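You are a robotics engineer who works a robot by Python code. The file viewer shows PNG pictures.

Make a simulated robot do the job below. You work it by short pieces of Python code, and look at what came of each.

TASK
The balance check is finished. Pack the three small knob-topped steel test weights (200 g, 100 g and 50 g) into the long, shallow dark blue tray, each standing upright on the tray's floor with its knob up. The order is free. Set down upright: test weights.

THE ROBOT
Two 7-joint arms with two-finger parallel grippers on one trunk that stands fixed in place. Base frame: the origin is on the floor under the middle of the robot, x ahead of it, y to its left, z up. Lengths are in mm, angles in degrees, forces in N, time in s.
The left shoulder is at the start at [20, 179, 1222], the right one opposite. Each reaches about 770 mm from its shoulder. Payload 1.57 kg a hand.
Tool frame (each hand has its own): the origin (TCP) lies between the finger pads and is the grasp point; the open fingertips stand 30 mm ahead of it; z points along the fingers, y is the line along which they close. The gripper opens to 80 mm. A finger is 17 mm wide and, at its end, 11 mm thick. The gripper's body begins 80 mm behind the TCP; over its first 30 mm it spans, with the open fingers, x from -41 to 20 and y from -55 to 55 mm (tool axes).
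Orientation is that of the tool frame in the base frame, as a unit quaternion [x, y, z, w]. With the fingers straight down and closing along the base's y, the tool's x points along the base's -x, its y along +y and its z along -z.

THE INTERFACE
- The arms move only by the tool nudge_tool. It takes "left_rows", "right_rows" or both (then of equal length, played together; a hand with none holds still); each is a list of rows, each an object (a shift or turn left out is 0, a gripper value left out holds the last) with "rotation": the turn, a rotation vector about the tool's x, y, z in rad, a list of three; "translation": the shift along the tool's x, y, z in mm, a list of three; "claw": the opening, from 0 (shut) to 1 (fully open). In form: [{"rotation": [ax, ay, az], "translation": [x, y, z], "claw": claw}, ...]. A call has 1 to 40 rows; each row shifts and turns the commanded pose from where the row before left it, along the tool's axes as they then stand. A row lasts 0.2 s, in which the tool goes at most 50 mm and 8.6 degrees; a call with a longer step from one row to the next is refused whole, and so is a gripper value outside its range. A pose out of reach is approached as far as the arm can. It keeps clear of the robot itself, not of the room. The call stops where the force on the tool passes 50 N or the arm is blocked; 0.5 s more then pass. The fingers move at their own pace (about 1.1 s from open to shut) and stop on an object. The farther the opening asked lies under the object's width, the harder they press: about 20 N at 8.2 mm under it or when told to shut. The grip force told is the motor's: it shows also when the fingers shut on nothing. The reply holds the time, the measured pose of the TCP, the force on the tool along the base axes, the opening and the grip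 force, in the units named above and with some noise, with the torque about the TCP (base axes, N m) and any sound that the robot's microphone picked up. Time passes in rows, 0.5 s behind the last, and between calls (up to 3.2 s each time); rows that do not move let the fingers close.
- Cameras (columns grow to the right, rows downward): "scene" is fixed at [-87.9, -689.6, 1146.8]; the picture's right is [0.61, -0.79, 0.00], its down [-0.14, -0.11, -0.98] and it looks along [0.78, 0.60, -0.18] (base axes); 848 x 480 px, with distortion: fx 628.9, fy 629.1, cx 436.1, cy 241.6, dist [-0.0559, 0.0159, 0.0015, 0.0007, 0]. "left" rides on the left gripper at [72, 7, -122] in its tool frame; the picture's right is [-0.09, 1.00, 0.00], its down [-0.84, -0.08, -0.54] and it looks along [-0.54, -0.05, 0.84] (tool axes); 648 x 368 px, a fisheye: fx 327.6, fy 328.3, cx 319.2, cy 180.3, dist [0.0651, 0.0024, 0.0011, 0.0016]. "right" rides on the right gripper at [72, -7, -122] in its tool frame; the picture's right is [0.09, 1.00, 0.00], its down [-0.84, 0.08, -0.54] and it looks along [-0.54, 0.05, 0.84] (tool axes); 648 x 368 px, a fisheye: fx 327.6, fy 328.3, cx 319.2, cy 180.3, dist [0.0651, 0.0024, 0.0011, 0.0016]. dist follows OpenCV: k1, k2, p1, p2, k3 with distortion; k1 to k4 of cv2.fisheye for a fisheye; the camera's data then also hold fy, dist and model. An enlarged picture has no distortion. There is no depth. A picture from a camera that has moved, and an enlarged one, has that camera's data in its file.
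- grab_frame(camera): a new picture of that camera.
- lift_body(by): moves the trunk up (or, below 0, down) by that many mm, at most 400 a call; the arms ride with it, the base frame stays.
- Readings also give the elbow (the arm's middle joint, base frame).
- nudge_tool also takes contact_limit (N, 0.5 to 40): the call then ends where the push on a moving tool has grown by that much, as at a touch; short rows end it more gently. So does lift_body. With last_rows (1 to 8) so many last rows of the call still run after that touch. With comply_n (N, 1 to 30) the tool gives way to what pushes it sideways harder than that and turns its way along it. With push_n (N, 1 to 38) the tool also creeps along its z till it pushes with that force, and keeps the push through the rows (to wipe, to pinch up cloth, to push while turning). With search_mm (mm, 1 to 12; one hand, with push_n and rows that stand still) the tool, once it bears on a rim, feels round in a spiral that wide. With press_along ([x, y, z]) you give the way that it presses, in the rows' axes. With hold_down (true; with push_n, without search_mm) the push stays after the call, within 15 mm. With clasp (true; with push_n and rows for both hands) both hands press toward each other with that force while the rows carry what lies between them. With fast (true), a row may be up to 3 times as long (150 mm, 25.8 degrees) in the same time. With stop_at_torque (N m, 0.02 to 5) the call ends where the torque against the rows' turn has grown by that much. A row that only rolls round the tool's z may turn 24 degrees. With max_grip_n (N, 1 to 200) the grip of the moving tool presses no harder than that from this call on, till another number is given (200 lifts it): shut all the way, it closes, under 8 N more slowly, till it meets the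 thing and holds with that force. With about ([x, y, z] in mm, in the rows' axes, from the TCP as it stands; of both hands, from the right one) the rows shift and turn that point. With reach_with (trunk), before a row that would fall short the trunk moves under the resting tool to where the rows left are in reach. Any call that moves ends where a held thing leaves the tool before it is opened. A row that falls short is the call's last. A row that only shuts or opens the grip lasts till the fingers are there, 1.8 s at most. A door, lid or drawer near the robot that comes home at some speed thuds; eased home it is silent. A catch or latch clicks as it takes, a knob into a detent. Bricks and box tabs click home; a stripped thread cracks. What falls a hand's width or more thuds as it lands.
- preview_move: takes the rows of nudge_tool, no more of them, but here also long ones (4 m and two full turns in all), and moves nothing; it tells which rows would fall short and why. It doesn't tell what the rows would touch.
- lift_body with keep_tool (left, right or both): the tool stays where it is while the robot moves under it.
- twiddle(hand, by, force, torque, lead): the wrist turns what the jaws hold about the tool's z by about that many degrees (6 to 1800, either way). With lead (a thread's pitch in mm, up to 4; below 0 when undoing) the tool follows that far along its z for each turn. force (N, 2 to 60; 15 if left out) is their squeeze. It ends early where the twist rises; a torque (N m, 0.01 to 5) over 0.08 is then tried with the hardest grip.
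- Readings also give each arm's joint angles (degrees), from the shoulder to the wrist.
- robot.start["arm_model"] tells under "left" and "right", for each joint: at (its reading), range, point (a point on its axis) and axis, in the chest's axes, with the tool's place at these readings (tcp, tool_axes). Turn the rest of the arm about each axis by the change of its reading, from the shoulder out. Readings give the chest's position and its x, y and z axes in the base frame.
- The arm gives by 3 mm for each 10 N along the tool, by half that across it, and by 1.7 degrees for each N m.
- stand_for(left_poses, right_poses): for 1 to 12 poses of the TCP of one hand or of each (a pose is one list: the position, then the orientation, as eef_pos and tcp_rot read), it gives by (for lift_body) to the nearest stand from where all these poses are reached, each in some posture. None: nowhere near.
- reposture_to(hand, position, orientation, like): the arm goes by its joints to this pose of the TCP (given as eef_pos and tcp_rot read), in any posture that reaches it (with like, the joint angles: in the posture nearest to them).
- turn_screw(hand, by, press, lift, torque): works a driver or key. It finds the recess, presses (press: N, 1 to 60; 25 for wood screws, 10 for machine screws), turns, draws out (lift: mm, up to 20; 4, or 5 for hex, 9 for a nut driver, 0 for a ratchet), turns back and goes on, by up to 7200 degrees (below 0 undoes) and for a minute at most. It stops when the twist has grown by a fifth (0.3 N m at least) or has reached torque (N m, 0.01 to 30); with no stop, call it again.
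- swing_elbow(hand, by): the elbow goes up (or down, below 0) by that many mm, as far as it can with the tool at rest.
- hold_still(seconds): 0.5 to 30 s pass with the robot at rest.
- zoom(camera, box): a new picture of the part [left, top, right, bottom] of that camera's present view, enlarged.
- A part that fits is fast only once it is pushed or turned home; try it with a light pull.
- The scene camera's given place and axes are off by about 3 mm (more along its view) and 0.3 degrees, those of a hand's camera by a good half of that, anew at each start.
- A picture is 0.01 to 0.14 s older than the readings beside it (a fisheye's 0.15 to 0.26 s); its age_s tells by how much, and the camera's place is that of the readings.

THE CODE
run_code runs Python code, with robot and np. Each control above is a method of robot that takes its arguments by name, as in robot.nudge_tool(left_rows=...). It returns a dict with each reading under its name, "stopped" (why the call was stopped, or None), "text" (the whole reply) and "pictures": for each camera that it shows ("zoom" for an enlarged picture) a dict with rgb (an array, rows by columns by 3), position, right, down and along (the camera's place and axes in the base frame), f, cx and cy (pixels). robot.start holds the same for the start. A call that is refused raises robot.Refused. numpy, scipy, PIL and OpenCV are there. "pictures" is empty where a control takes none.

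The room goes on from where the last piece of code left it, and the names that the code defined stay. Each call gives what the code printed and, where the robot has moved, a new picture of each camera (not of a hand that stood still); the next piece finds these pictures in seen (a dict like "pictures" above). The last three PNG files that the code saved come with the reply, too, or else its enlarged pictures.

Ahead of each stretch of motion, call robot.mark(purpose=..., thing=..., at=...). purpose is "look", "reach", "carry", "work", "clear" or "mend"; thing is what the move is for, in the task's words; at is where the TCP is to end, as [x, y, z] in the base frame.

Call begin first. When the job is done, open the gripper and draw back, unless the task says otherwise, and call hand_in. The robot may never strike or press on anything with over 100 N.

Request:
begin()

```text
The code runs in /workdir/runs/start0.
time: 0.0
left_eef_pos: [483.5, 94.5, 1095.6]
left_tcp_rot: [0.0, 1.0, -0.001, 0.0]
left_wrist_force: [0.0, 0.1, 0.9]
left_wrist_torque: [0.01, 0.02, 0.0]
left_finger_gap: 80.1
left_grip_force: 0.0
left_joint angles: [82.1, 21.1, -58.6, 75.4, 74.3, -115.2, 48.7]
left_elbow: [301.4, 259.4, 1198.6]
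right_eef_pos: [299.6, -267.5, 1202.0]
right_tcp_rot: [0.0, 1.0, 0.0, 0.0]
right_wrist_force: [-1.4, 0.1, 1.0]
right_wrist_torque: [0.02, -0.02, 0.01]
right_finger_gap: 79.8
right_grip_force: 0.0
right_joint angles: [117.9, 68.7, -82.5, 115.0, -64.8, 115.2, -127.3]
right_elbow: [136.2, -440.6, 1285.7]
trunk travel left (down, up): [-275.0, 295.0]
chest position: [-0.1, 0.5, 1222.3]
chest axes: [[1.0, -0.0002, 0.0], [0.0002, 1.0, 0.0], [0.0, 0.0, 1.0]]
at 0 s; pictures: scene, right, left
```

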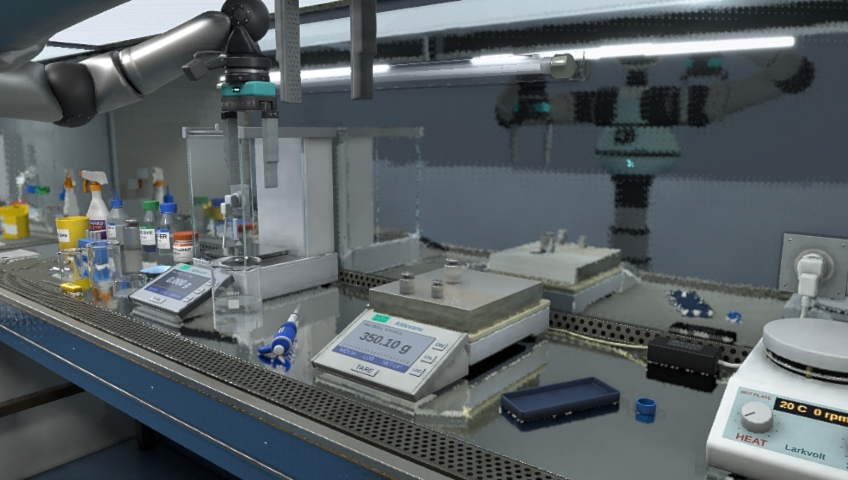

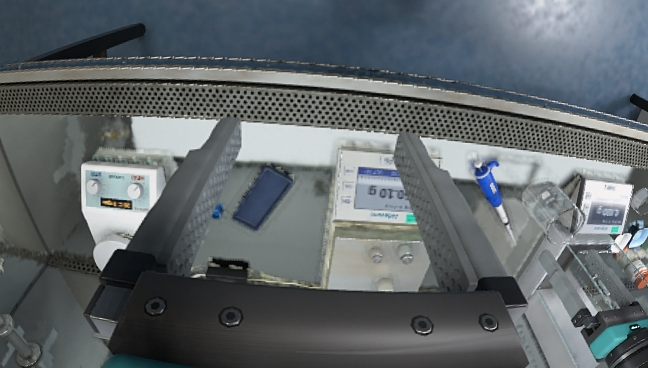

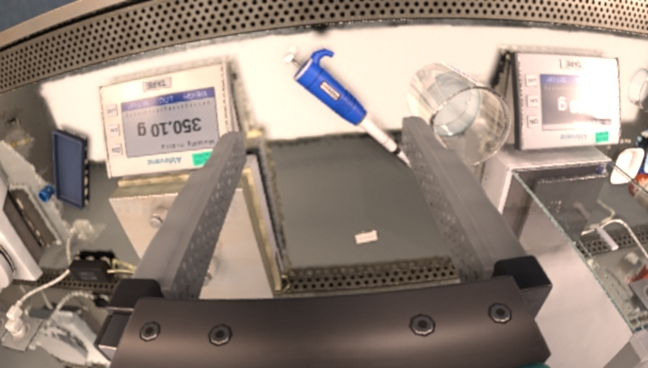

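```python
from PIL import Image
print(robot.start.keys())
for k,v in robot.start['pictures'].items():
    print(k,{a:b for a,b in v.items() if a!='rgb'})
print(robot.start['arm_model'])
z1=robot.zoom(camera='scene',box=[370,240,510,320])
z2=robot.zoom(camera='scene',box=[490,350,670,450])
z3=robot.zoom(camera='right',box=[200,130,440,300])
for i,z in enumerate([z1,z2,z3]):
    p=z['pictures']['zoom']; print({a:b for a,b in p.items() if a!='rgb'},p['rgb'].shape)
    Image.fromarray(p['rgb']).save(f'z{i}.png')
```

```text
dict_keys(['stopped', 'text', 'time', 'left_eef_pos', 'left_tcp_rot', 'left_wrist_force', 'left_wrist_torque', 'left_finger_gap', 'left_grip_force', 'left_joint angles', 'left_elbow', 'right_eef_pos', 'right_tcp_rot', 'right_wrist_force', 'right_wrist_torque', 'right_finger_gap', 'right_grip_force', 'right_joint angles', 'right_elbow', 'trunk travel left (down, up)', 'chest position', 'chest axes', 'pictures', 'arm_model'])
scene {'position': array([ -87.9, -689.6, 1146.8]), 'right': array([ 0.6082, -0.7938,  0.    ]), 'down': array([-0.1395, -0.1069, -0.9844]), 'along': array([ 0.7814,  0.5987, -0.1757]), 'f': 628.9, 'cx': 436.1, 'cy': 241.6, 'fy': 629.1, 'dist': array([-0.0559,  0.0159,  0.0015,  0.0007,  0.    ]), 'model': 'radial', 'age_s': 0.065}
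right {'position': array([ 226.8, -272.8, 1324.3]), 'right': array([-9.110e-02,  9.958e-01, -1.000e-04]), 'down': array([0.8361, 0.0766, 0.5431]), 'along': array([ 0.5408,  0.0494, -0.8397]), 'f': 327.6, 'cx': 319.2, 'cy': 180.3, 'fy': 328.3, 'dist': array([0.0651, 0.0024, 0.0011, 0.0016]), 'model': 'fisheye', 'age_s': 0.197}
left {'position': array([ 409.3,  101.3, 1216.8]), 'right': array([9.250e-02, 9.957e-01, 1.000e-04]), 'down': array([ 0.8365, -0.0778,  0.5424]), 'along': array([ 0.5401, -0.0501, -0.8401]), 'f': 327.6, 'cx': 319.2, 'cy': 180.3, 'fy': 328.3, 'dist': array([0.0651, 0.0024, 0.0011, 0.0016]), 'model': 'fisheye', 'age_s': 0.183}
{'left': {'at': [82.06, 21.08, -58.63, 75.37, 74.34, -115.17, 48.69], 'range': [[-66.0, 170.0], [-23.0, 147.0], [-147.0, 147.0], [2.0, 144.0], [-164.0, 164.0], [-115.0, 115.0], [-172.0, 172.0]], 'point': [[20.0, 113.2, 0.0], [20.0, 179.2, 0.0], [100.7, 210.6, -11.3], [299.8, 261.4, -24.2], [373.8, 218.4, 5.5], [482.9, 94.2, 83.2], [482.9, 94.2, 28.2]], 'axis': [[0.0, -1.0, 0.0], [0.1382, 0.0, 0.9904], [-0.9241, -0.3597, 0.129], [0.0674, -0.4857, -0.8715], [-0.5973, 0.68, -0.4252], [-0.7513, -0.6599, -0.0001], [0.0, -0.0001, 1.0]], 'slides': [False, False, False, False, False, False, False], 'tcp': [482.9, 94.2, -126.8], 'tool_axes': [[-1.0, 0.0002, 0.0], [0.0002, 1.0, 0.0001], [0.0, 0.0001, -1.0]]}, 'right': {'at': [117.91, 68.75, -82.47, 115.02, -64.78, 115.16, -127.3], 'range': [[-66.0, 170.0], [-23.0, 147.0], [-147.0, 147.0], [2.0, 144.0], [-164.0, 164.0], [-115.0, 115.0], [-172.0, 172.0]], 'point': [[20.0, -113.2, 0.0], [20.0, -179.2, 0.0], [48.0, -260.6, 14.8], [134.6, -440.4, 64.9], [199.1, -398.1, 112.4], [299.4, -266.6, 190.1], [299.4, -266.6, 135.1]], 'axis': [[0.0, -1.0, 0.0], [0.4682, 0.0, -0.8836], [0.3203, -0.932, 0.1697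], [-0.5721, -0.0475, 0.8188], [0.5487, 0.7198, 0.4252], [-0.7953, 0.6063, 0.0], [0.0, 0.0, -1.0]], 'slides': [False, False, False, False, False, False, False], 'tcp': [299.4, -266.6, -19.9], 'tool_axes': [[-1.0, 0.0004, 0.0], [0.0004, 1.0, 0.0], [0.0, 0.0, -1.0]]}}
{'position': array([ -87.9, -689.6, 1146.8]), 'right': array([ 0.6082, -0.7938,  0.    ]), 'down': array([-0.1395, -0.1069, -0.9844]), 'along': array([ 0.7814,  0.5987, -0.1757]), 'f': 3783.1, 'cx': 400.5, 'cy': 9.8, 'age_s': 0.065} (482, 848, 3)
{'position': array([ -87.9, -689.6, 1146.8]), 'right': array([ 0.6082, -0.7938,  0.    ]), 'down': array([-0.1395, -0.1069, -0.9844]), 'along': array([ 0.7814,  0.5987, -0.1757]), 'f': 2921.8, 'cx': -250.9, 'cy': -500.2, 'age_s': 0.065} (482, 848, 3)
{'position': array([ 226.8, -272.8, 1324.3]), 'right': array([-9.110e-02,  9.958e-01, -1.000e-04]), 'down': array([0.8361, 0.0766, 0.5431]), 'along': array([ 0.5408,  0.0494, -0.8397]), 'f': 820.8, 'cx': 321.5, 'cy': 228.1, 'age_s': 0.197} (648, 648, 3)
at 0 s; pictures: z0.png, z1.png, z2.png
```

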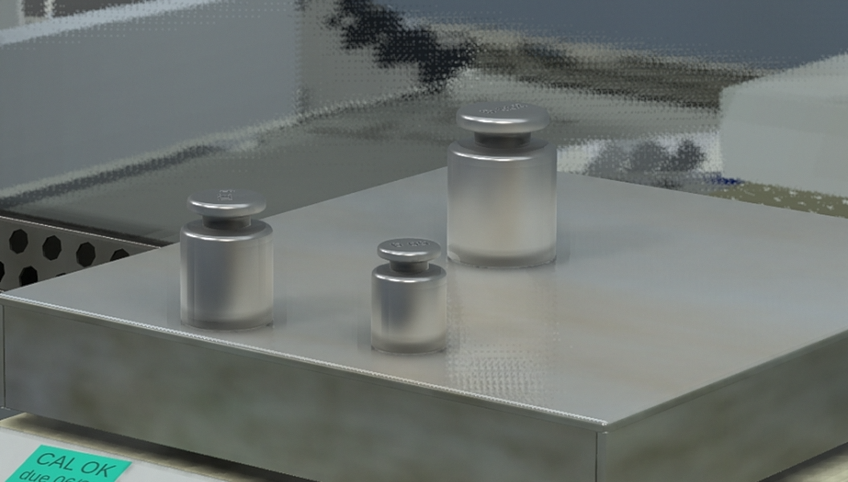

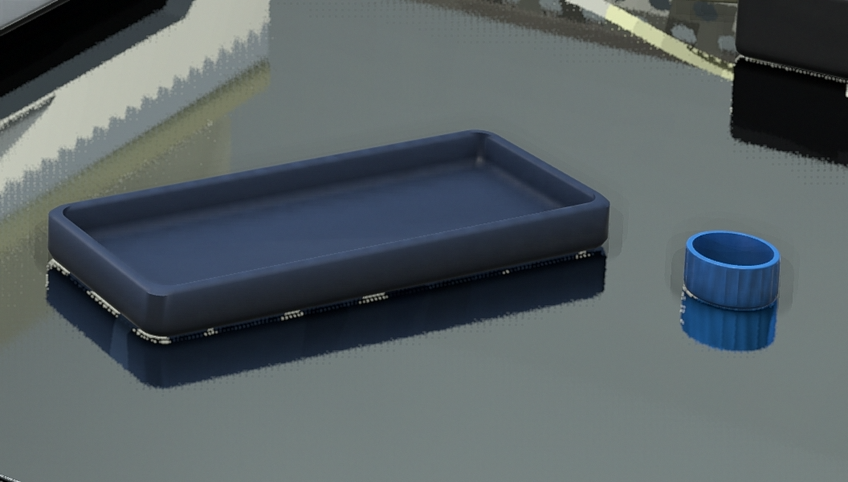

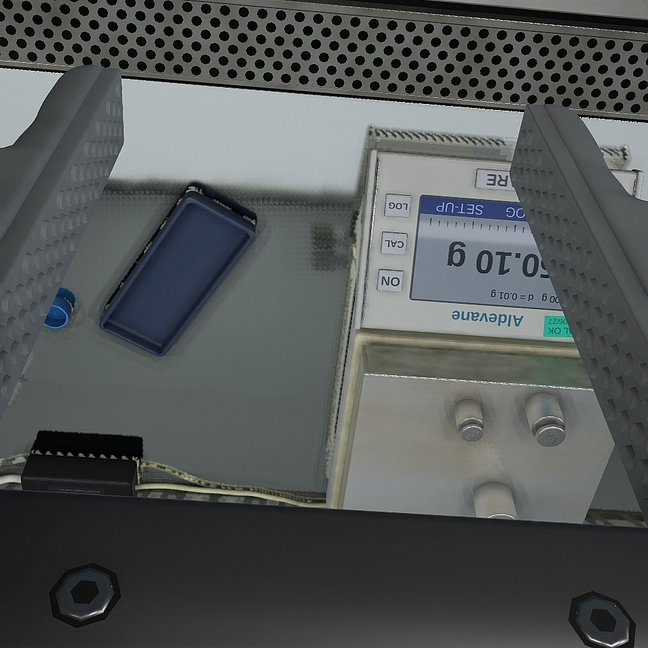

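```python
Z={'sw':z1['pictures']['zoom'],'st':z2['pictures']['zoom'],'r0':z3['pictures']['zoom']}
def zoom(name,cam,box):
    p=robot.zoom(camera=cam,box=box)['pictures']['zoom']; Z[name]=p
    Image.fromarray(p['rgb']).save(name+'.png'); print(name,p['f'],p['cx'],p['cy'],p['rgb'].shape)
    return p
zoom('rw','right',[350,225,430,305])
zoom('rt','right',[215,150,305,240])
zoom('lw','left',[120,180,250,310])
```

```text
rw 2389.4 -223.8 -327.9 (648, 648, 3)
rt 2259.2 745.7 218.3 (648, 648, 3)
lw 1307.9 927.2 23.2 (648, 648, 3)
at 0 s; pictures: rw.png, rt.png, lw.png
```

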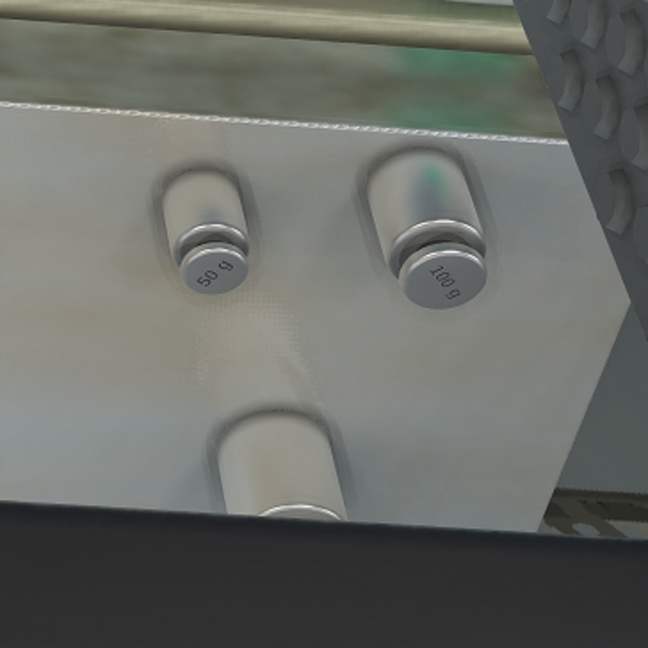

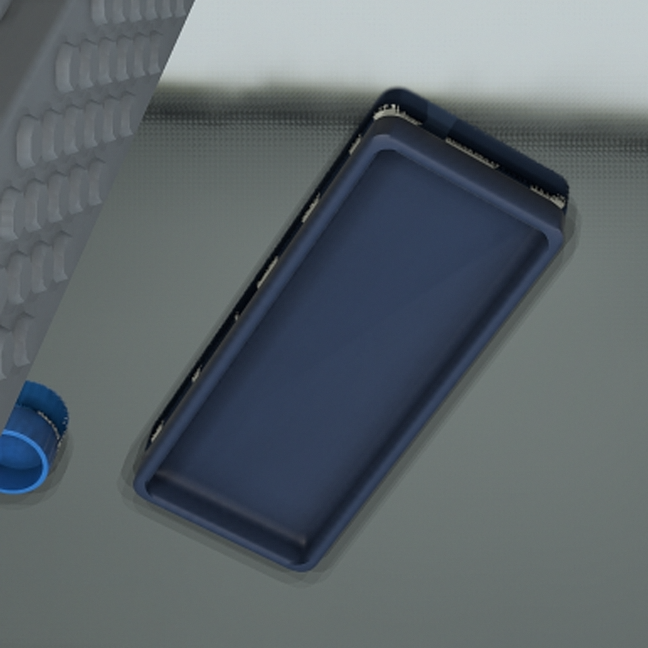

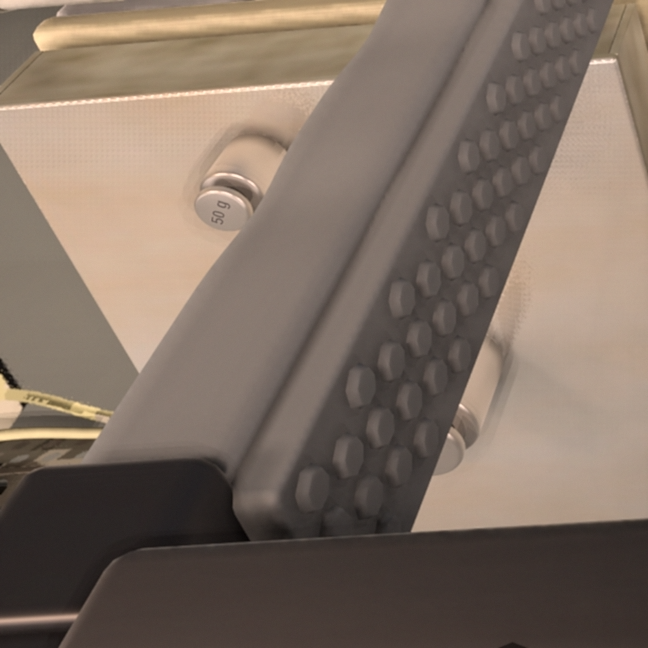

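```python
def ray(p,u,v):
    d=p['along']+p['right']*(u-p['cx'])/p['f']+p['down']*(v-p['cy'])/p['f']
    return np.array(p['position'],float),d/np.linalg.norm(d)
def tri(*obs):
    A=np.zeros((3,3));b=np.zeros(3);R=[]
    for n,u,v in obs:
        o,d=ray(Z[n],u,v);M=np.eye(3)-np.outer(d,d);A+=M;b+=M@o;R.append((o,M))
    x=np.linalg.solve(A,b)
    return x.round(1),[round(float(np.linalg.norm(M@(x-o))),1) for o,M in R]
def onz(n,u,v,z):
    o,d=ray(Z[n],u,v);return (o+d*(z-o[2])/d[2]).round(1)
def proj(p,X):
    d=np.array(X,float)-p['position'];w=d@p['along']
    return np.array([p['cx']+p['f']*(d@p['right'])/w,p['cy']+p['f']*(d@p['down'])/w])
print('50',tri(('sw',409,245),('rw',215,271),('lw',222,211)),tri(('sw',409,245),('rw',215,271)),tri(('rw',215,271),('lw',222,211)))
print('100',tri(('sw',227,197),('rw',444,283)))
print('200',tri(('sw',503,110),('lw',436,452)))
# tray outer top corners
print(tri(('st',158,292),('rt',380,133)))
print(tri(('st',52,211),('rt',561,235)))
print(tri(('st',480,131),('rt',307,568)))
print(tri(('st',607,202),('rt',137,490)))
print('pan corner',tri(('sw',3,295),('lw',615,60)),tri(('sw',604,424),('r0',365,374)))
zoom('s_a','scene',[0,0,424,240])
zoom('s_b','scene',[424,0,848,240])
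zoom('s_c','scene',[280,220,700,470])
```

```text
50 (array([ 645.5, -129.7,  922.4]), [0.5, 0.6, 0.4]) (array([ 646.8, -129.1,  921.8]), [0.3, 0.3]) (array([ 644.9, -129.4,  923. ]), [0.3, 0.3])
100 (array([638.7, -76.6, 928.4]), [0.0, 0.0])
200 (array([740.8, -89.9, 935.8]), [0.5, 0.5])
(array([ 539.9, -341.6,  811.1]), [0.5, 0.5])
(array([ 568. , -292.4,  810.4]), [0.3, 0.3])
(array([ 695. , -362.8,  810.2]), [0.1, 0.1])
(array([ 668.9, -412. ,  810.1]), [0.1, 0.1])
pan corner (array([621.4, -12.4, 895.3]), [0.9, 0.9]) (array([ 622.3, -205.8,  894.9]), [0.1, 0.1])
s_a 1214.7 871.2 484.1 (482, 848, 3)
s_b 1223.4 23.8 484.8 (482, 848, 3)
s_c 1196.2 319.3 41.7 (482, 848, 3)
at 0 s; pictures: s_a.png, s_b.png, s_c.png
```

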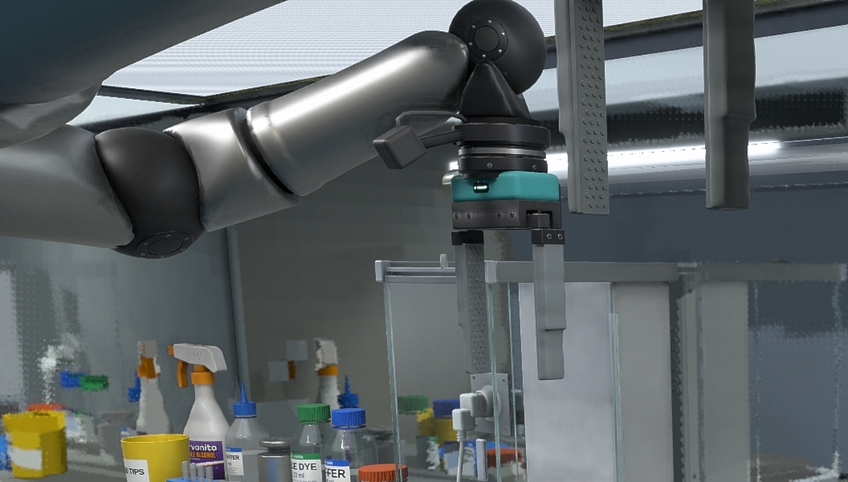

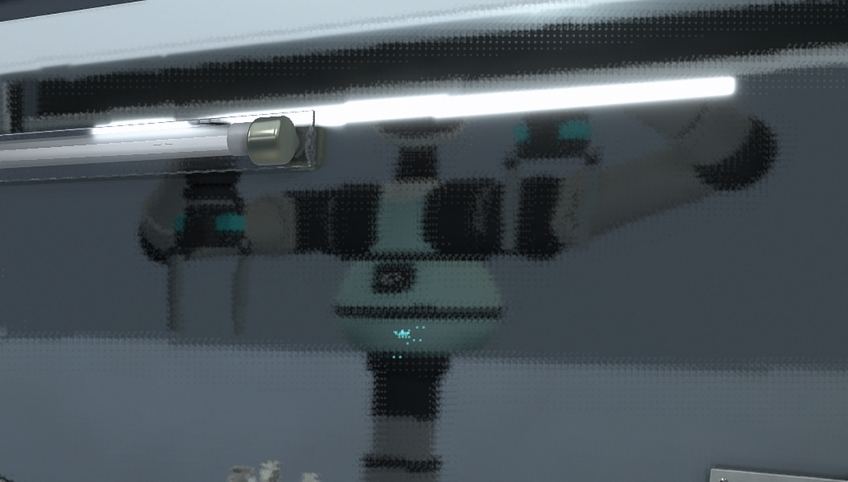

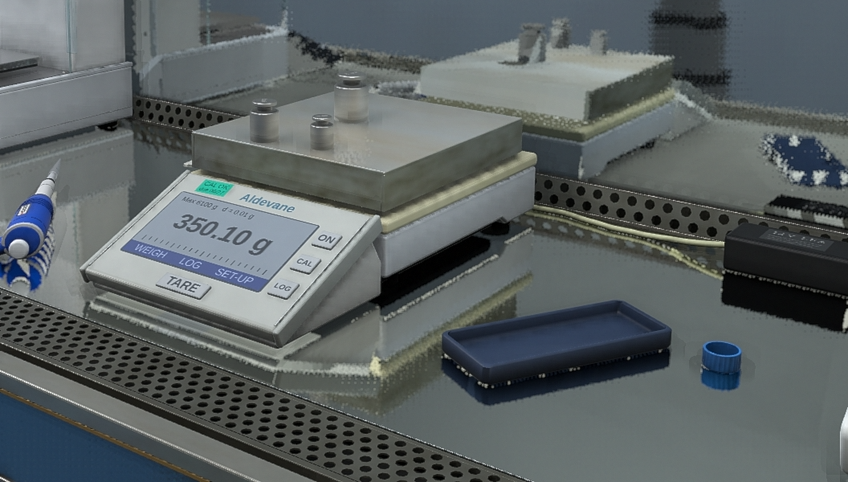

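```python
zoom('st1','scene',[495,380,575,430])
zoom('st2','scene',[560,368,640,418])
zoom('sf','scene',[180,70,330,200])
for nm,top,L,Rr,vb,vs in [('50',(645.5,-129.7,922.4),371.5,447,346,272),('100',(638.7,-76.6,928.4),180.5,273.5,319,229),('200',(740.8,-89.9,935.8),447.5,557,257,149)]:
    p=Z['sw'];w=(np.array(top)-[0,0,15]-p['position'])@p['along']
    print(nm,'dia',(Rr-L)*w/p['f'],'body h',(vb-vs)*w/p['f']/0.97, 'base px at 895',proj(p,[top[0],top[1],895]))
```

```text
st1 5966.8 -518.5 -1315.5 (482, 848, 3)
st2 5946.7 -1135.7 -1198.5 (482, 848, 3)
sf 2286.5 1089.9 633.4 (482, 848, 3)
50 dia 18.966373340646562 body h 19.164492759033873 base px at 895 [406.8754899  350.20519332]
100 dia 23.987532700695198 body h 23.931692085828267 base px at 895 [227.84209106 322.72970806]
200 dia 30.284496131479475 body h 30.79344331967974 base px at 895 [501.20771745 255.18499542]
at 0 s; pictures: st1.png, st2.png, sf.png
```

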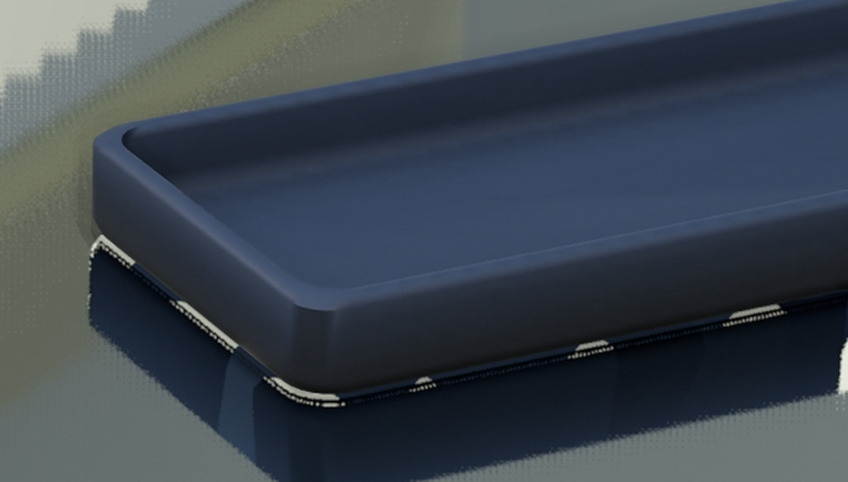

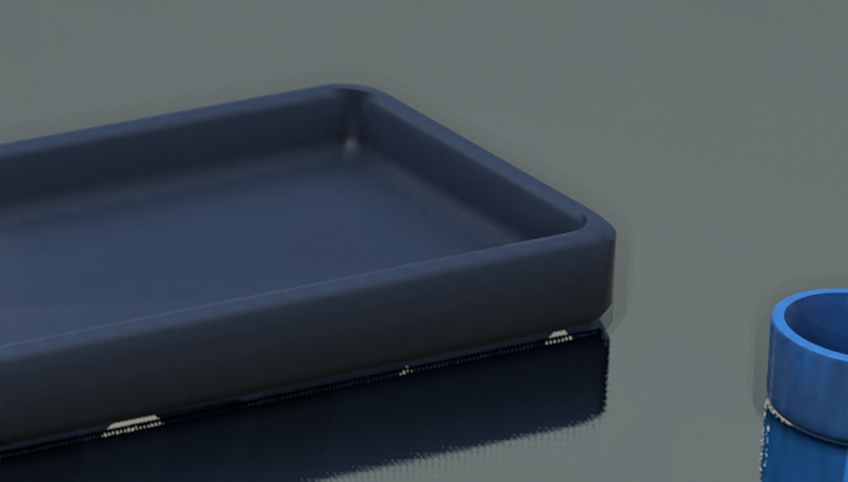

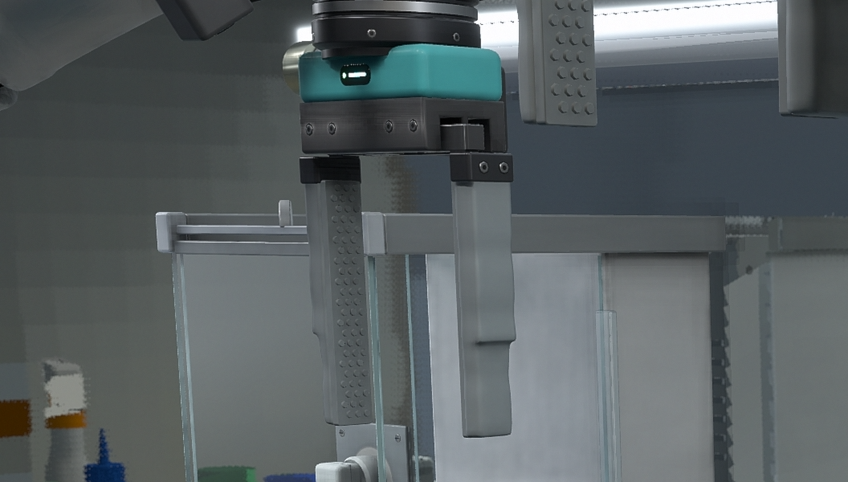

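```python
import cv2
from scipy.spatial.transform import Rotation as Ro, Slerp
# rectified top view of the tray at rim height from both cameras
def rect(n,c,yaw,z,L=200,W=100,s=4):
    p=Z[n];a=np.array([np.cos(yaw),np.sin(yaw),0]);b=np.array([-np.sin(yaw),np.cos(yaw),0])
    U,V=np.meshgrid((np.arange(L*s)-L*s/2)/s,-(np.arange(W*s)-W*s/2)/s)
    X=np.array([c[0],c[1],z])+U[...,None]*a+V[...,None]*b-p['position']
    w=X@p['along'];u=p['cx']+p['f']*(X@p['right'])/w;v=p['cy']+p['f']*(X@p['down'])/w
    im=cv2.remap(p['rgb'],u.astype('f4'),v.astype('f4'),cv2.INTER_LINEAR)
    im=np.clip(im.astype(float)*1.8,0,255).astype('u1')
    for k in range(-90,91,10):
        cv2.line(im,(int(L*s/2+k*s),int(W*s/2-4)),(int(L*s/2+k*s),int(W*s/2+4)),(255,255,0),1)
    for k in range(-40,41,10):
        cv2.line(im,(int(L*s/2-4),int(W*s/2+k*s)),(int(L*s/2+4),int(W*s/2+k*s)),(255,255,0),1)
    return im
TC=np.array([618,-352.2]);TY=np.radians(-28.8)
Image.fromarray(np.vstack([rect('st',TC,TY,810.3),rect('rt',TC,TY,810.3)])).save('tray.png')
print('far inner floor corner',tri(('st2',351,150),('rt',303,540)))
p=Z['st1'];w=(np.array([540,-342,805])-p['position'])@p['along'];print('outer h',(398-305)*w/p['f']/0.93)

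AM=robot.start['arm_model']
def fk(h,q):
    m=AM[h];R=np.eye(3);t=np.zeros(3);P=[]
    for i in range(7):
        ax=np.array(m['axis'][i]);pt=np.array(m['point'][i]);P.append(R@pt+t)
        Ri=Ro.from_rotvec(ax/np.linalg.norm(ax)*np.radians(q[i]-m['at'][i])).as_matrix()
        t=R@(pt-Ri@pt)+t;R=R@Ri
    return R@np.array(m['tcp'])+t,R@np.array(m['tool_axes']).T,P
def ori(yaw,pitch,up=True):
    y,p=np.radians(yaw),np.radians(pitch)
    z=np.array([np.cos(y)*np.cos(p),np.sin(y)*np.cos(p),-np.sin(p)])
    yy=np.array([-np.sin(y),np.cos(y),0])*(-1 if up else 1)
    return np.column_stack([np.cross(yy,z),yy,z])
from scipy.optimize import least_squares
def ik(h,pos,R,cz,q0,wr=0.02):
    lo,hi=np.array(AM[h]['range']).T
    q0=np.clip(q0,lo+.01,hi-.01)
    def f(q):
        p,Rq,_=fk(h,q)
        return np.r_[p+[0,0,cz]-pos,200*Ro.from_matrix(Rq@R.T).as_rotvec(),wr*(q-q0)]
    r=least_squares(f,q0,bounds=(lo,hi))
    return r.x,np.linalg.norm(r.fun[:6])
q0=np.array(AM['right']['at'])
for up in (True,False):
  for cz in (1222,1120):
    for nm,pos,yaw,pit in [('50',(635,-129,920),5,40),('200',(727,-90,925),7,33),('far',(648,-369,825),-29,40),('near',(568,-325,830),-29,33)]:
        best=[]
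        for s in ([90,40,-60,60,60,-30,0],[90,40,-60,60,-60,30,0],[90,40,-60,60,-60,30,-120],[90,40,-60,60,-60,30,120]):
            q,e=ik('right',np.array(pos),ori(yaw,pit,up),cz,np.array(s,float));best.append((round(e,1),q.round().tolist()))
        print(up,cz,nm,sorted(best)[:3])
```

```text
far inner floor corner (array([ 690.6, -365. ,  802.5]), [0.1, 0.1])
outer h 12.717091908560702
True 1222 50 [(np.float64(0.0), [59.0, 29.0, -71.0, 72.0, -154.0, 47.0, 52.0]), (np.float64(0.0), [80.0, 29.0, -108.0, 72.0, -147.0, 37.0, 77.0]), (np.float64(0.0), [93.0, 22.0, -133.0, 72.0, 33.0, -29.0, -80.0])]
True 1222 200 [(np.float64(3.8), [71.0, -2.0, -85.0, 11.0, -118.0, 16.0, 22.0]), (np.float64(3.8), [71.0, -1.0, -89.0, 12.0, 62.0, -16.0, -154.0]), (np.float64(3.8), [72.0, -1.0, -99.0, 11.0, -108.0, 14.0, 25.0])]
True 1222 far [(np.float64(1.6), [57.0, 14.0, -26.0, 12.0, -7.0, -24.0, -131.0]), (np.float64(1.6), [62.0, 17.0, -97.0, 13.0, 45.0, -22.0, -113.0]), (np.float64(1.6), [63.0, 17.0, -105.0, 11.0, -127.0, 21.0, 67.0])]
True 1222 near [(np.float64(0.0), [34.0, 36.0, -51.0, 72.0, -9.0, -53.0, -98.0]), (np.float64(0.0), [72.0, 38.0, -121.0, 72.0, 10.0, -53.0, -57.0]), (np.float64(0.1), [81.0, 31.0, -142.0, 72.0, -164.0, 51.0, 137.0])]
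True 1120 50 [(np.float64(0.0), [53.0, 23.0, -40.0, 82.0, -156.0, 68.0, 30.0]), (np.float64(0.0), [74.0, 34.0, -78.0, 82.0, -141.0, 56.0, 53.0]), (np.float64(0.0), [93.0, 33.0, -108.0, 82.0, -133.0, 44.0, 69.0])]
True 1120 200 [(np.float64(0.0), [80.0, 13.0, -86.0, 42.0, -133.0, 34.0, 42.0]), (np.float64(0.0), [89.0, 12.0, -114.0, 42.0, -118.0, 26.0, 54.0]), (np.float64(0.1), [69.0, 9.0, -53.0, 42.0, -151.0, 42.0, 27.0])]
True 1120 far [(np.float64(0.0), [55.0, 33.0, -50.0, 54.0, 17.0, -52.0, -125.0]), (np.float64(0.0), [67.0, 38.0, -80.0, 54.0, -150.0, 47.0, 69.0]), (np.float64(0.0), [82.0, 36.0, -114.0, 54.0, 44.0, -39.0, -96.0])]
True 1120 near [(np.float64(0.0), [47.0, 48.0, -62.0, 90.0, 6.0, -67.0, -99.0]), (np.float64(0.0), [77.0, 50.0, -106.0, 90.0, -164.0, 62.0, 104.0]), (np.float64(0.0), [85.0, 48.0, -118.0, 90.0, 19.0, -61.0, -69.0])]
False 1222 50 [(np.float64(0.0), [48.0, 23.0, -49.0, 72.0, 20.0, -52.0, 37.0]), (np.float64(0.0), [55.0, 27.0, -64.0, 72.0, 24.0, -49.0, 47.0]), (np.float64(0.0), [69.0, 30.0, -89.0, 72.0, -150.0, 42.0, -116.0])]
False 1222 200 [(np.float64(3.8), [66.0, -5.0, -16.0, 12.0, 8.0, -20.0, 5.0]), (np.float64(3.8), [69.0, -2.0, -68.0, 12.0, 47.0, -17.0, 20.0]), (np.float64(3.8), [72.0, -1.0, -103.0, 12.0, -105.0, 14.0, -154.0])]
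False 1222 far [(np.float64(1.6), [56.0, 13.0, -16.0, 12.0, -15.0, -24.0, 47.0]), (np.float64(1.6), [57.0, 15.0, -36.0, 12.0, 0.0, -24.0, 52.0]), (np.float64(1.6), [60.0, 17.0, -73.0, 12.0, 28.0, -23.0, 61.0])]
False 1222 near [(np.float64(0.0), [20.0, 14.0, -7.0, 72.0, -23.0, -46.0, 48.0]), (np.float64(0.0), [34.0, 36.0, -52.0, 72.0, -9.0, -53.0, 83.0]), (np.float64(0.0), [48.0, 41.0, -79.0, 72.0, -1.0, -55.0, 99.0])]
False 1120 50 [(np.float64(0.0), [57.0, 26.0, -49.0, 82.0, 28.0, -66.0, 36.0]), (np.float64(0.0), [68.0, 32.0, -67.0, 82.0, 35.0, -59.0, 47.0]), (np.float64(0.0), [83.0, 34.0, -92.0, 82.0, -137.0, 50.0, -119.0])]
False 1120 200 [(np.float64(0.0), [64.0, 3.0, -31.0, 42.0, 16.0, -45.0, 15.0]), (np.float64(0.0), [74.0, 12.0, -67.0, 42.0, 37.0, -39.0, 34.0]), (np.float64(0.0), [85.0, 13.0, -100.0, 42.0, -125.0, 30.0, -131.0])]
False 1120 far [(np.float64(0.0), [47.0, 22.0, -18.0, 54.0, 0.0, -54.0, 37.0]), (np.float64(0.0), [60.0, 36.0, -63.0, 54.0, 23.0, -50.0, 61.0]), (np.float64(0.0), [74.0, 38.0, -96.0, 54.0, -143.0, 44.0, -104.0])]
False 1120 near [(np.float64(0.0), [23.0, 17.0, -7.0, 90.0, -14.0, -64.0, 38.0]), (np.float64(0.0), [44.0, 47.0, -57.0, 90.0, 5.0, -67.0, 78.0]), (np.float64(0.0), [63.0, 51.0, -85.0, 90.0, 12.0, -65.0, 94.0])]
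at 0 s; pictures: tray.png
```

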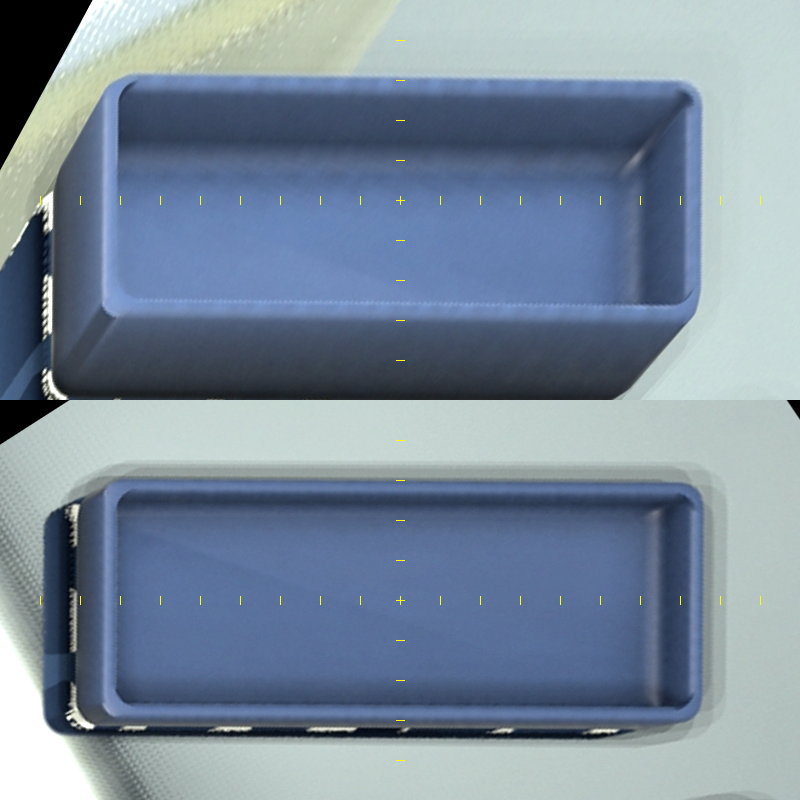

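```python
state=dict(robot.start)
def pose(st=None):
    st=st or state
    return np.array(st['right_eef_pos'],float),Ro.from_quat(st['right_tcp_rot']).as_matrix()
def torows(p0,R0,poses,claws=None):
    rows=[];p,R=p0,R0
    for i,(pn,Rn) in enumerate(poses):
        r={'translation':(R.T@(pn-p)).tolist(),'rotation':Ro.from_matrix(R.T@Rn).as_rotvec().tolist()}
        if claws is not None and claws[i] is not None: r['claw']=float(claws[i])
        rows.append(r);p,R=pn,Rn
    return rows
def ease(n,a=0.25):
    t=(np.arange(n)+.5)/n;v=np.minimum(1,np.minimum(t/a,(1-t)/a));v=np.sin(v*np.pi/2)
    return np.cumsum(v)/v.sum()
def stats(rows):
    return len(rows),max(np.linalg.norm(r['translation']) for r in rows).round(1),np.degrees(max(np.linalg.norm(r['rotation']) for r in rows)).round(1)
def tcp_for(xy,zbase,yaw,pit,hC,s=-4):
    R=ori(yaw,pit);C=30*R[:,2]-8.5*R[:,0]
    h=np.array([np.cos(np.radians(yaw)),np.sin(np.radians(yaw)),0])
    return np.array([xy[0],xy[1],zbase+hC])-s*h-C,R
W={'50':np.array([645.5,-129.7]),'100':np.array([638.7,-76.6]),'200':np.array([740.8,-89.9])}
PAN=895.0
g50,R50=tcp_for(W['50'],PAN,0,40,6)
pre50=g50-55*R50[:,2]
print(g50,pre50)
def first_path(p0,R0,n=28):
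    w0=p0-210*R0[:,2];w1=pre50-210*R50[:,2];P=[]
    for s in ease(n,0.2):
        R=ori(0,90-50*s,False)@Ro.from_rotvec([0,0,np.pi*s]).as_matrix()
        w=w0+(w1-w0)*np.array([s**1.6,s,1-(1-s)**1.3])
        P.append((w+210*R[:,2],R))
    return P
p0,R0=pose();p0=p0-[0,0,100]
P=first_path(p0,R0);q=q0.copy()
for i,(p,R) in enumerate(P):
    q,e=ik('right',p,R,1122,q)
    if i%3==0: print(p.round(),(p-210*R[:,2]).round(),q.round(),round(e,1),(fk('right',q)[2][3]+[0,0,1122]).round())
print(stats(torows(p0,R0,P)))
zoom('lb','left',[390,40,540,190]);zoom('sb','scene',[190,240,300,345])
```

```text
[ 631.98236139 -129.7         926.79500606] [ 589.84991702 -129.7         962.14832459]
[ 301. -267. 1100.] [ 300. -267. 1310.] [ 118.   69.  -83.  115.  -65.  115. -126.] 0.0 [ 134. -441. 1186.]
[ 318. -256. 1079.] [ 302. -256. 1289.] [ 116.   69.  -85.  118.  -70.  108. -112.] 0.0 [ 136. -441. 1182.]
[ 348. -239. 1049.] [ 310. -239. 1256.] [113.  68. -88. 121. -79.  99. -88.] 0.0 [ 145. -438. 1176.]
[ 382. -222. 1023.] [ 322. -222. 1224.] [109.  65. -90. 122. -88.  91. -63.] 0.0 [ 160. -431. 1170.]
[ 418. -204. 1001.] [ 337. -204. 1194.] [105.  61. -92. 121. -98.  84. -37.] 0.0 [ 179. -421. 1162.]
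[ 457. -187.  983.] [ 354. -187. 1166.] [ 100.   57.  -93.  118. -109.   78.  -12.] 0.0 [ 200. -408. 1152.]
[ 496. -170.  969.] [ 374. -170. 1140.] [  94.   52.  -92.  114. -119.   74.   13.] 0.0 [ 220. -392. 1137.]
[ 536. -153.  961.] [ 396. -153. 1118.] [  89.   47.  -89.  107. -129.   71.   37.] 0.0 [ 239. -373. 1118.]
[ 574. -137.  960.] [ 419. -137. 1101.] [  84.   42.  -85.  101. -137.   68.   58.] 0.0 [ 255. -352. 1098.]
[ 590. -130.  962.] [ 429. -130. 1097.] [  82.   39.  -83.   97. -141.   67.   66.] 0.0 [ 261. -341. 1090.]
(28, np.float64(15.6), np.float64(7.8))
lb 1087.3 -238.2 586.6 (648, 648, 3)
sb 2859.6 1299.4 7.8 (482, 848, 3)
at 0 s; pictures: lb.png, sb.png
```

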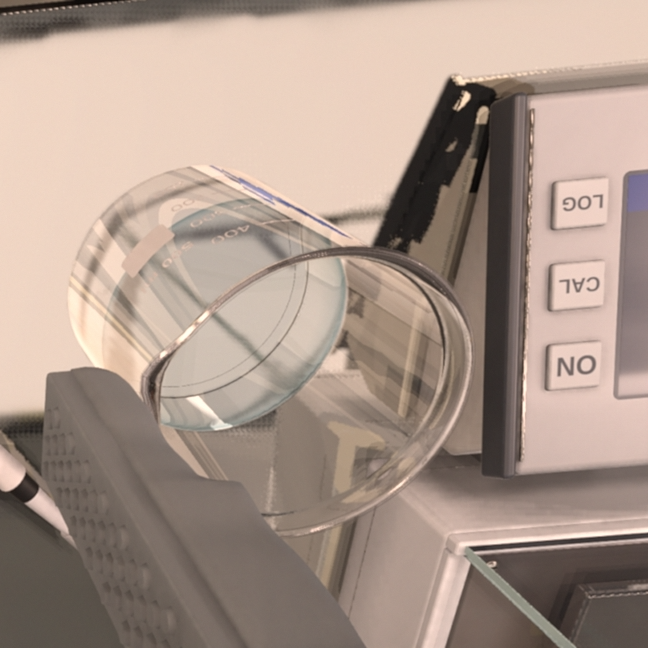

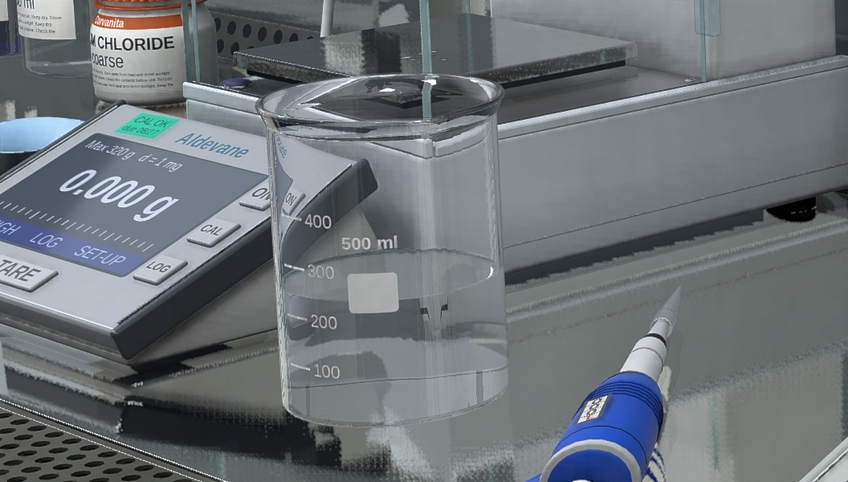

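```python
print('beaker rim centre',tri(('sb',380,99),('lb',308,390)))
print(robot.stand_for(right_poses=[list(tcp_for(W['200'],PAN,5,33,13)[0])+list(Ro.from_matrix(ori(5,33)).as_quat()), list(g50)+list(Ro.from_matrix(R50).as_quat()), [646,-368,833]+list(Ro.from_matrix(ori(-29,40)).as_quat())])['text'])
```

```text
beaker rim centre (array([549.8, 247.6, 918.6]), [2.5, 2.5])
by: -200.0
at 0 s; pictures: scene
```

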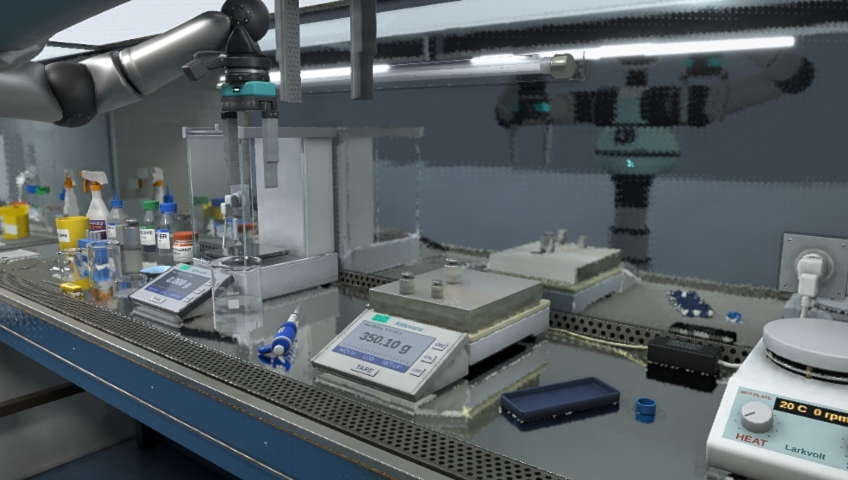

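```python
def sf(p,R): return robot.stand_for(right_poses=[list(map(float,p))+list(Ro.from_matrix(R).as_quat())])['text']
for pit in (27,30,33,36):
    p,R=tcp_for(W['200'],PAN,5,pit,13);print(pit,p.round(),sf(p,R),[ik('right',p,R,cz,np.array([80,13,-86,42,-133,34,42.]))[0].round()[3] for cz in (1172,1122,1072,1022)])
print('50',sf(g50,R50))
print('far',sf([646,-368,833],ori(-29,40)))
print('far35',sf([646,-368,833],ori(-29,35)))
```

```text
27 [722. -92. 929.] by: -200.0 [np.float64(44.0), np.float64(51.0), np.float64(55.0), np.float64(56.0)]
30 [723. -91. 930.] by: -200.0 [np.float64(41.0), np.float64(48.0), np.float64(52.0), np.float64(53.0)]
33 [724. -91. 931.] by: -200.0 [np.float64(37.0), np.float64(45.0), np.float64(48.0), np.float64(48.0)]
36 [726. -91. 933.] by: None [np.float64(32.0), np.float64(40.0), np.float64(43.0), np.float64(43.0)]
50 by: -100.0
far by: -200.0
far35 by: -200.0
at 0 s; pictures: scene
```

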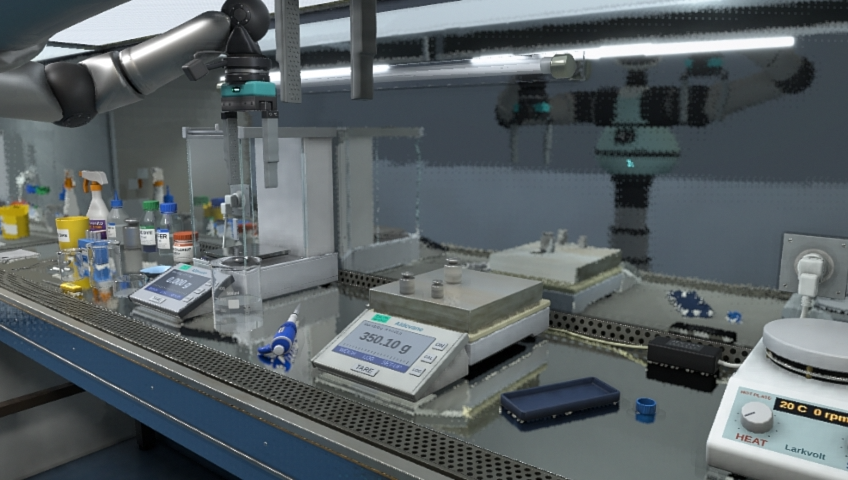

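```python
p0,R0=pose()
for dz in (100,130):
    off=np.array([0,0,dz])
    P=first_path(p0-off,R0,12)
    g200,R200=tcp_for(W['200'],PAN,5,32,13)
    P+= [(g50,R50),(g50+[0,0,40],R50),(np.array([640,-300,950.]),ori(-20,40)),(np.array([646,-368,833.]),ori(-29,40)),(np.array([620,-300,960.]),ori(-20,40)),(g200+[-40,0,30],R200),(g200,R200),(g200+[0,0,30],R200),(np.array([620,-300,950.]),ori(-20,32)),(np.array([565,-322,837.]),ori(-29,32))]
    P=[(p+off,R) for p,R in P]
    print(dz,robot.preview_move(right_rows=torows(p0,R0,P))['text'])
```

```text
100 every row is in reach
130 every row is in reach
at 0 s; pictures: scene
```

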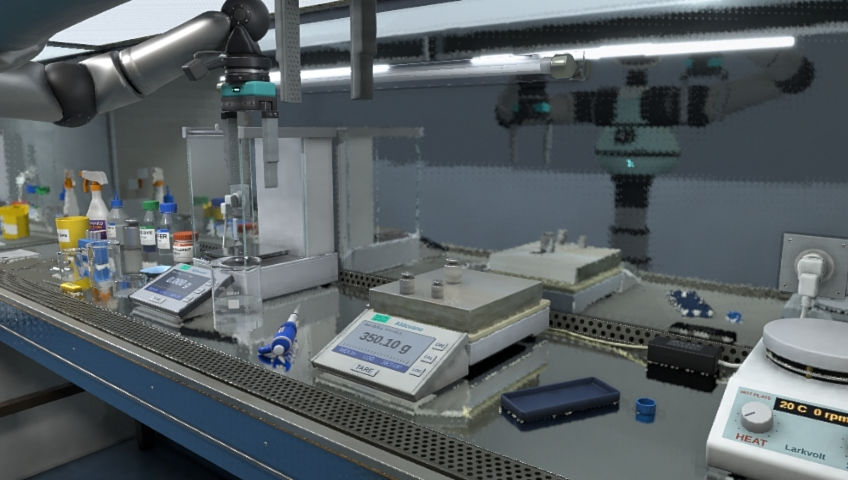

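```python
def show(r):
    global state
    state=r
    print({k:r[k] for k in r if k in('stopped','time','right_eef_pos','right_tcp_rot','right_wrist_force','right_finger_gap','right_grip_force','right_joint angles','right_elbow','chest position','left_eef_pos')})
    extra=[l for l in r['text'].split('\n') if not l.startswith(('left_','right_','chest','trunk','time'))]
    if extra: print(extra)
robot.mark(purpose='reach',thing='50 g test weight',at=g50.tolist())
r=robot.lift_body(by=-120);show(r)
assert not r['stopped']
p0,R0=pose();P=first_path(p0,R0,28)
cl=[None]*14+list(np.linspace(1,0.5,14))
rows=torows(p0,R0,P,cl);print(stats(rows))
pv=robot.preview_move(right_rows=rows)['text'];print(pv)
assert 'every row' in pv
r=robot.nudge_tool(right_rows=rows);show(r)
cmd=P[-1]
```

```text
{'stopped': None, 'time': 2.0, 'left_eef_pos': [482.8, 94.1, 975.2], 'right_eef_pos': [298.6, -266.1, 1082.3], 'right_tcp_rot': [0.0, 1.0, 0.0, 0.0], 'right_wrist_force': [0.7, 0.5, 0.1], 'right_finger_gap': 79.8, 'right_grip_force': 0.1, 'right_joint angles': [117.8, 68.8, -82.3, 115.1, -64.8, 115.1, -127.2], 'right_elbow': [135.6, -441.7, 1164.5], 'chest position': [-0.3, 0.8, 1103.1]}
(28, np.float64(15.0), np.float64(7.8))
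every row is in reach
{'stopped': None, 'time': 8.0, 'left_eef_pos': [483.1, 94.3, 975.9], 'right_eef_pos': [591.9, -131.2, 962.6], 'right_tcp_rot': [0.907, 0.0, 0.421, 0.003], 'right_wrist_force': [-1.3, -0.1, 0.5], 'right_finger_gap': 40.0, 'right_grip_force': 0.0, 'right_joint angles': [86.8, 39.3, -86.0, 97.1, -136.7, 67.7, 65.9], 'right_elbow': [263.6, -340.2, 1089.4], 'chest position': [-0.4, 0.6, 1099.3]}
["right joints allow a turn about the tool's z of: [140.0, -270.0]"]
at 8 s; pictures: scene, right, left
```

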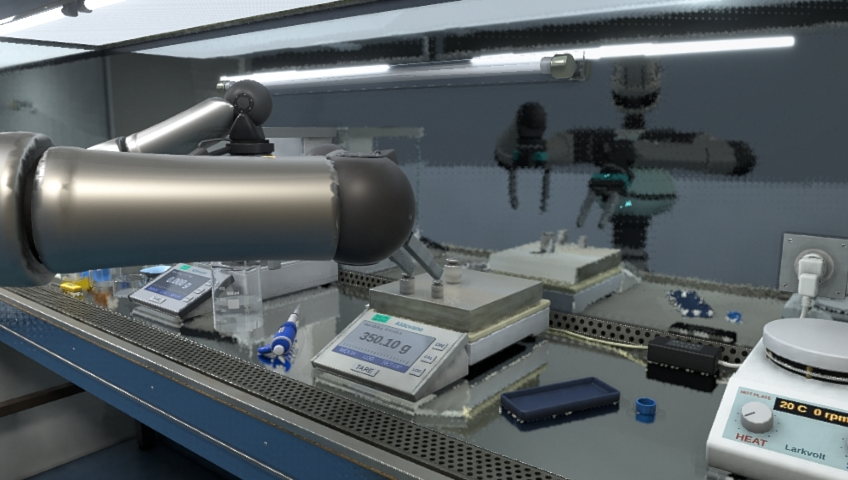

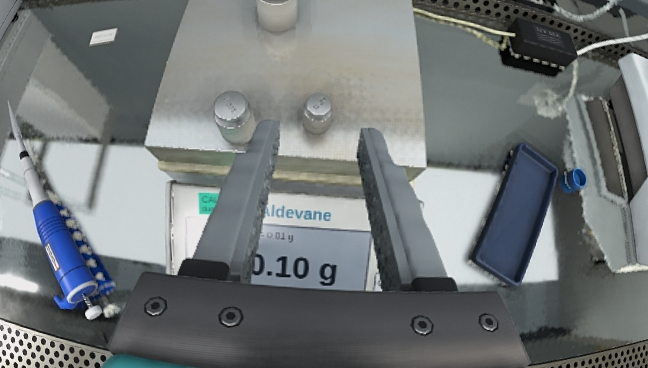

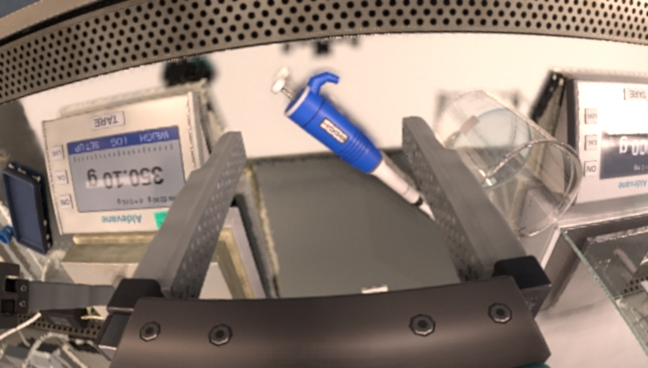

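```python
zoom('a1','right',[205,50,395,170])
zoom('a2','right',[450,130,590,300])
zoom('a3','scene',[380,230,490,310])
p=Z['a1'];print(p['position'],p['along'])
pp,RR=pose()
for n,X in [('50',(645.5,-129.7,922.4)),('100',(638.7,-76.6,928.4))]: print(n,proj(p,X))
for sy in (-20,20):
    for sx in (-8.5,8.5): print(sy,sx,proj(p,pp+RR@[sx,sy,30]),proj(Z['a3'],pp+RR@[sx,sy,30]))
```

```text
a1 1041.2 392.5 563.7 (648, 648, 3)
a2 984.0 -405.0 186.7 (648, 648, 3)
a3 3783.1 430.6 69.9 (482, 848, 3)
[ 544.5 -121.6 1095.5] [ 0.2941 -0.0562 -0.9541]
50 [396.2944296  320.57183566]
100 [ 98.74929956 309.80992099]
-20 -8.5 [278.99079289 461.45786113] [288.30674491 264.79173791]
-20 8.5 [282.83942705 363.55653946] [316.15529653 205.50102541]
20 -8.5 [521.27773166 481.80360136] [417.15204048 287.03874026]
20 8.5 [538.70561764 386.25468236] [444.84240198 226.02601377]
at 8 s; pictures: a1.png, a2.png, a3.png
```

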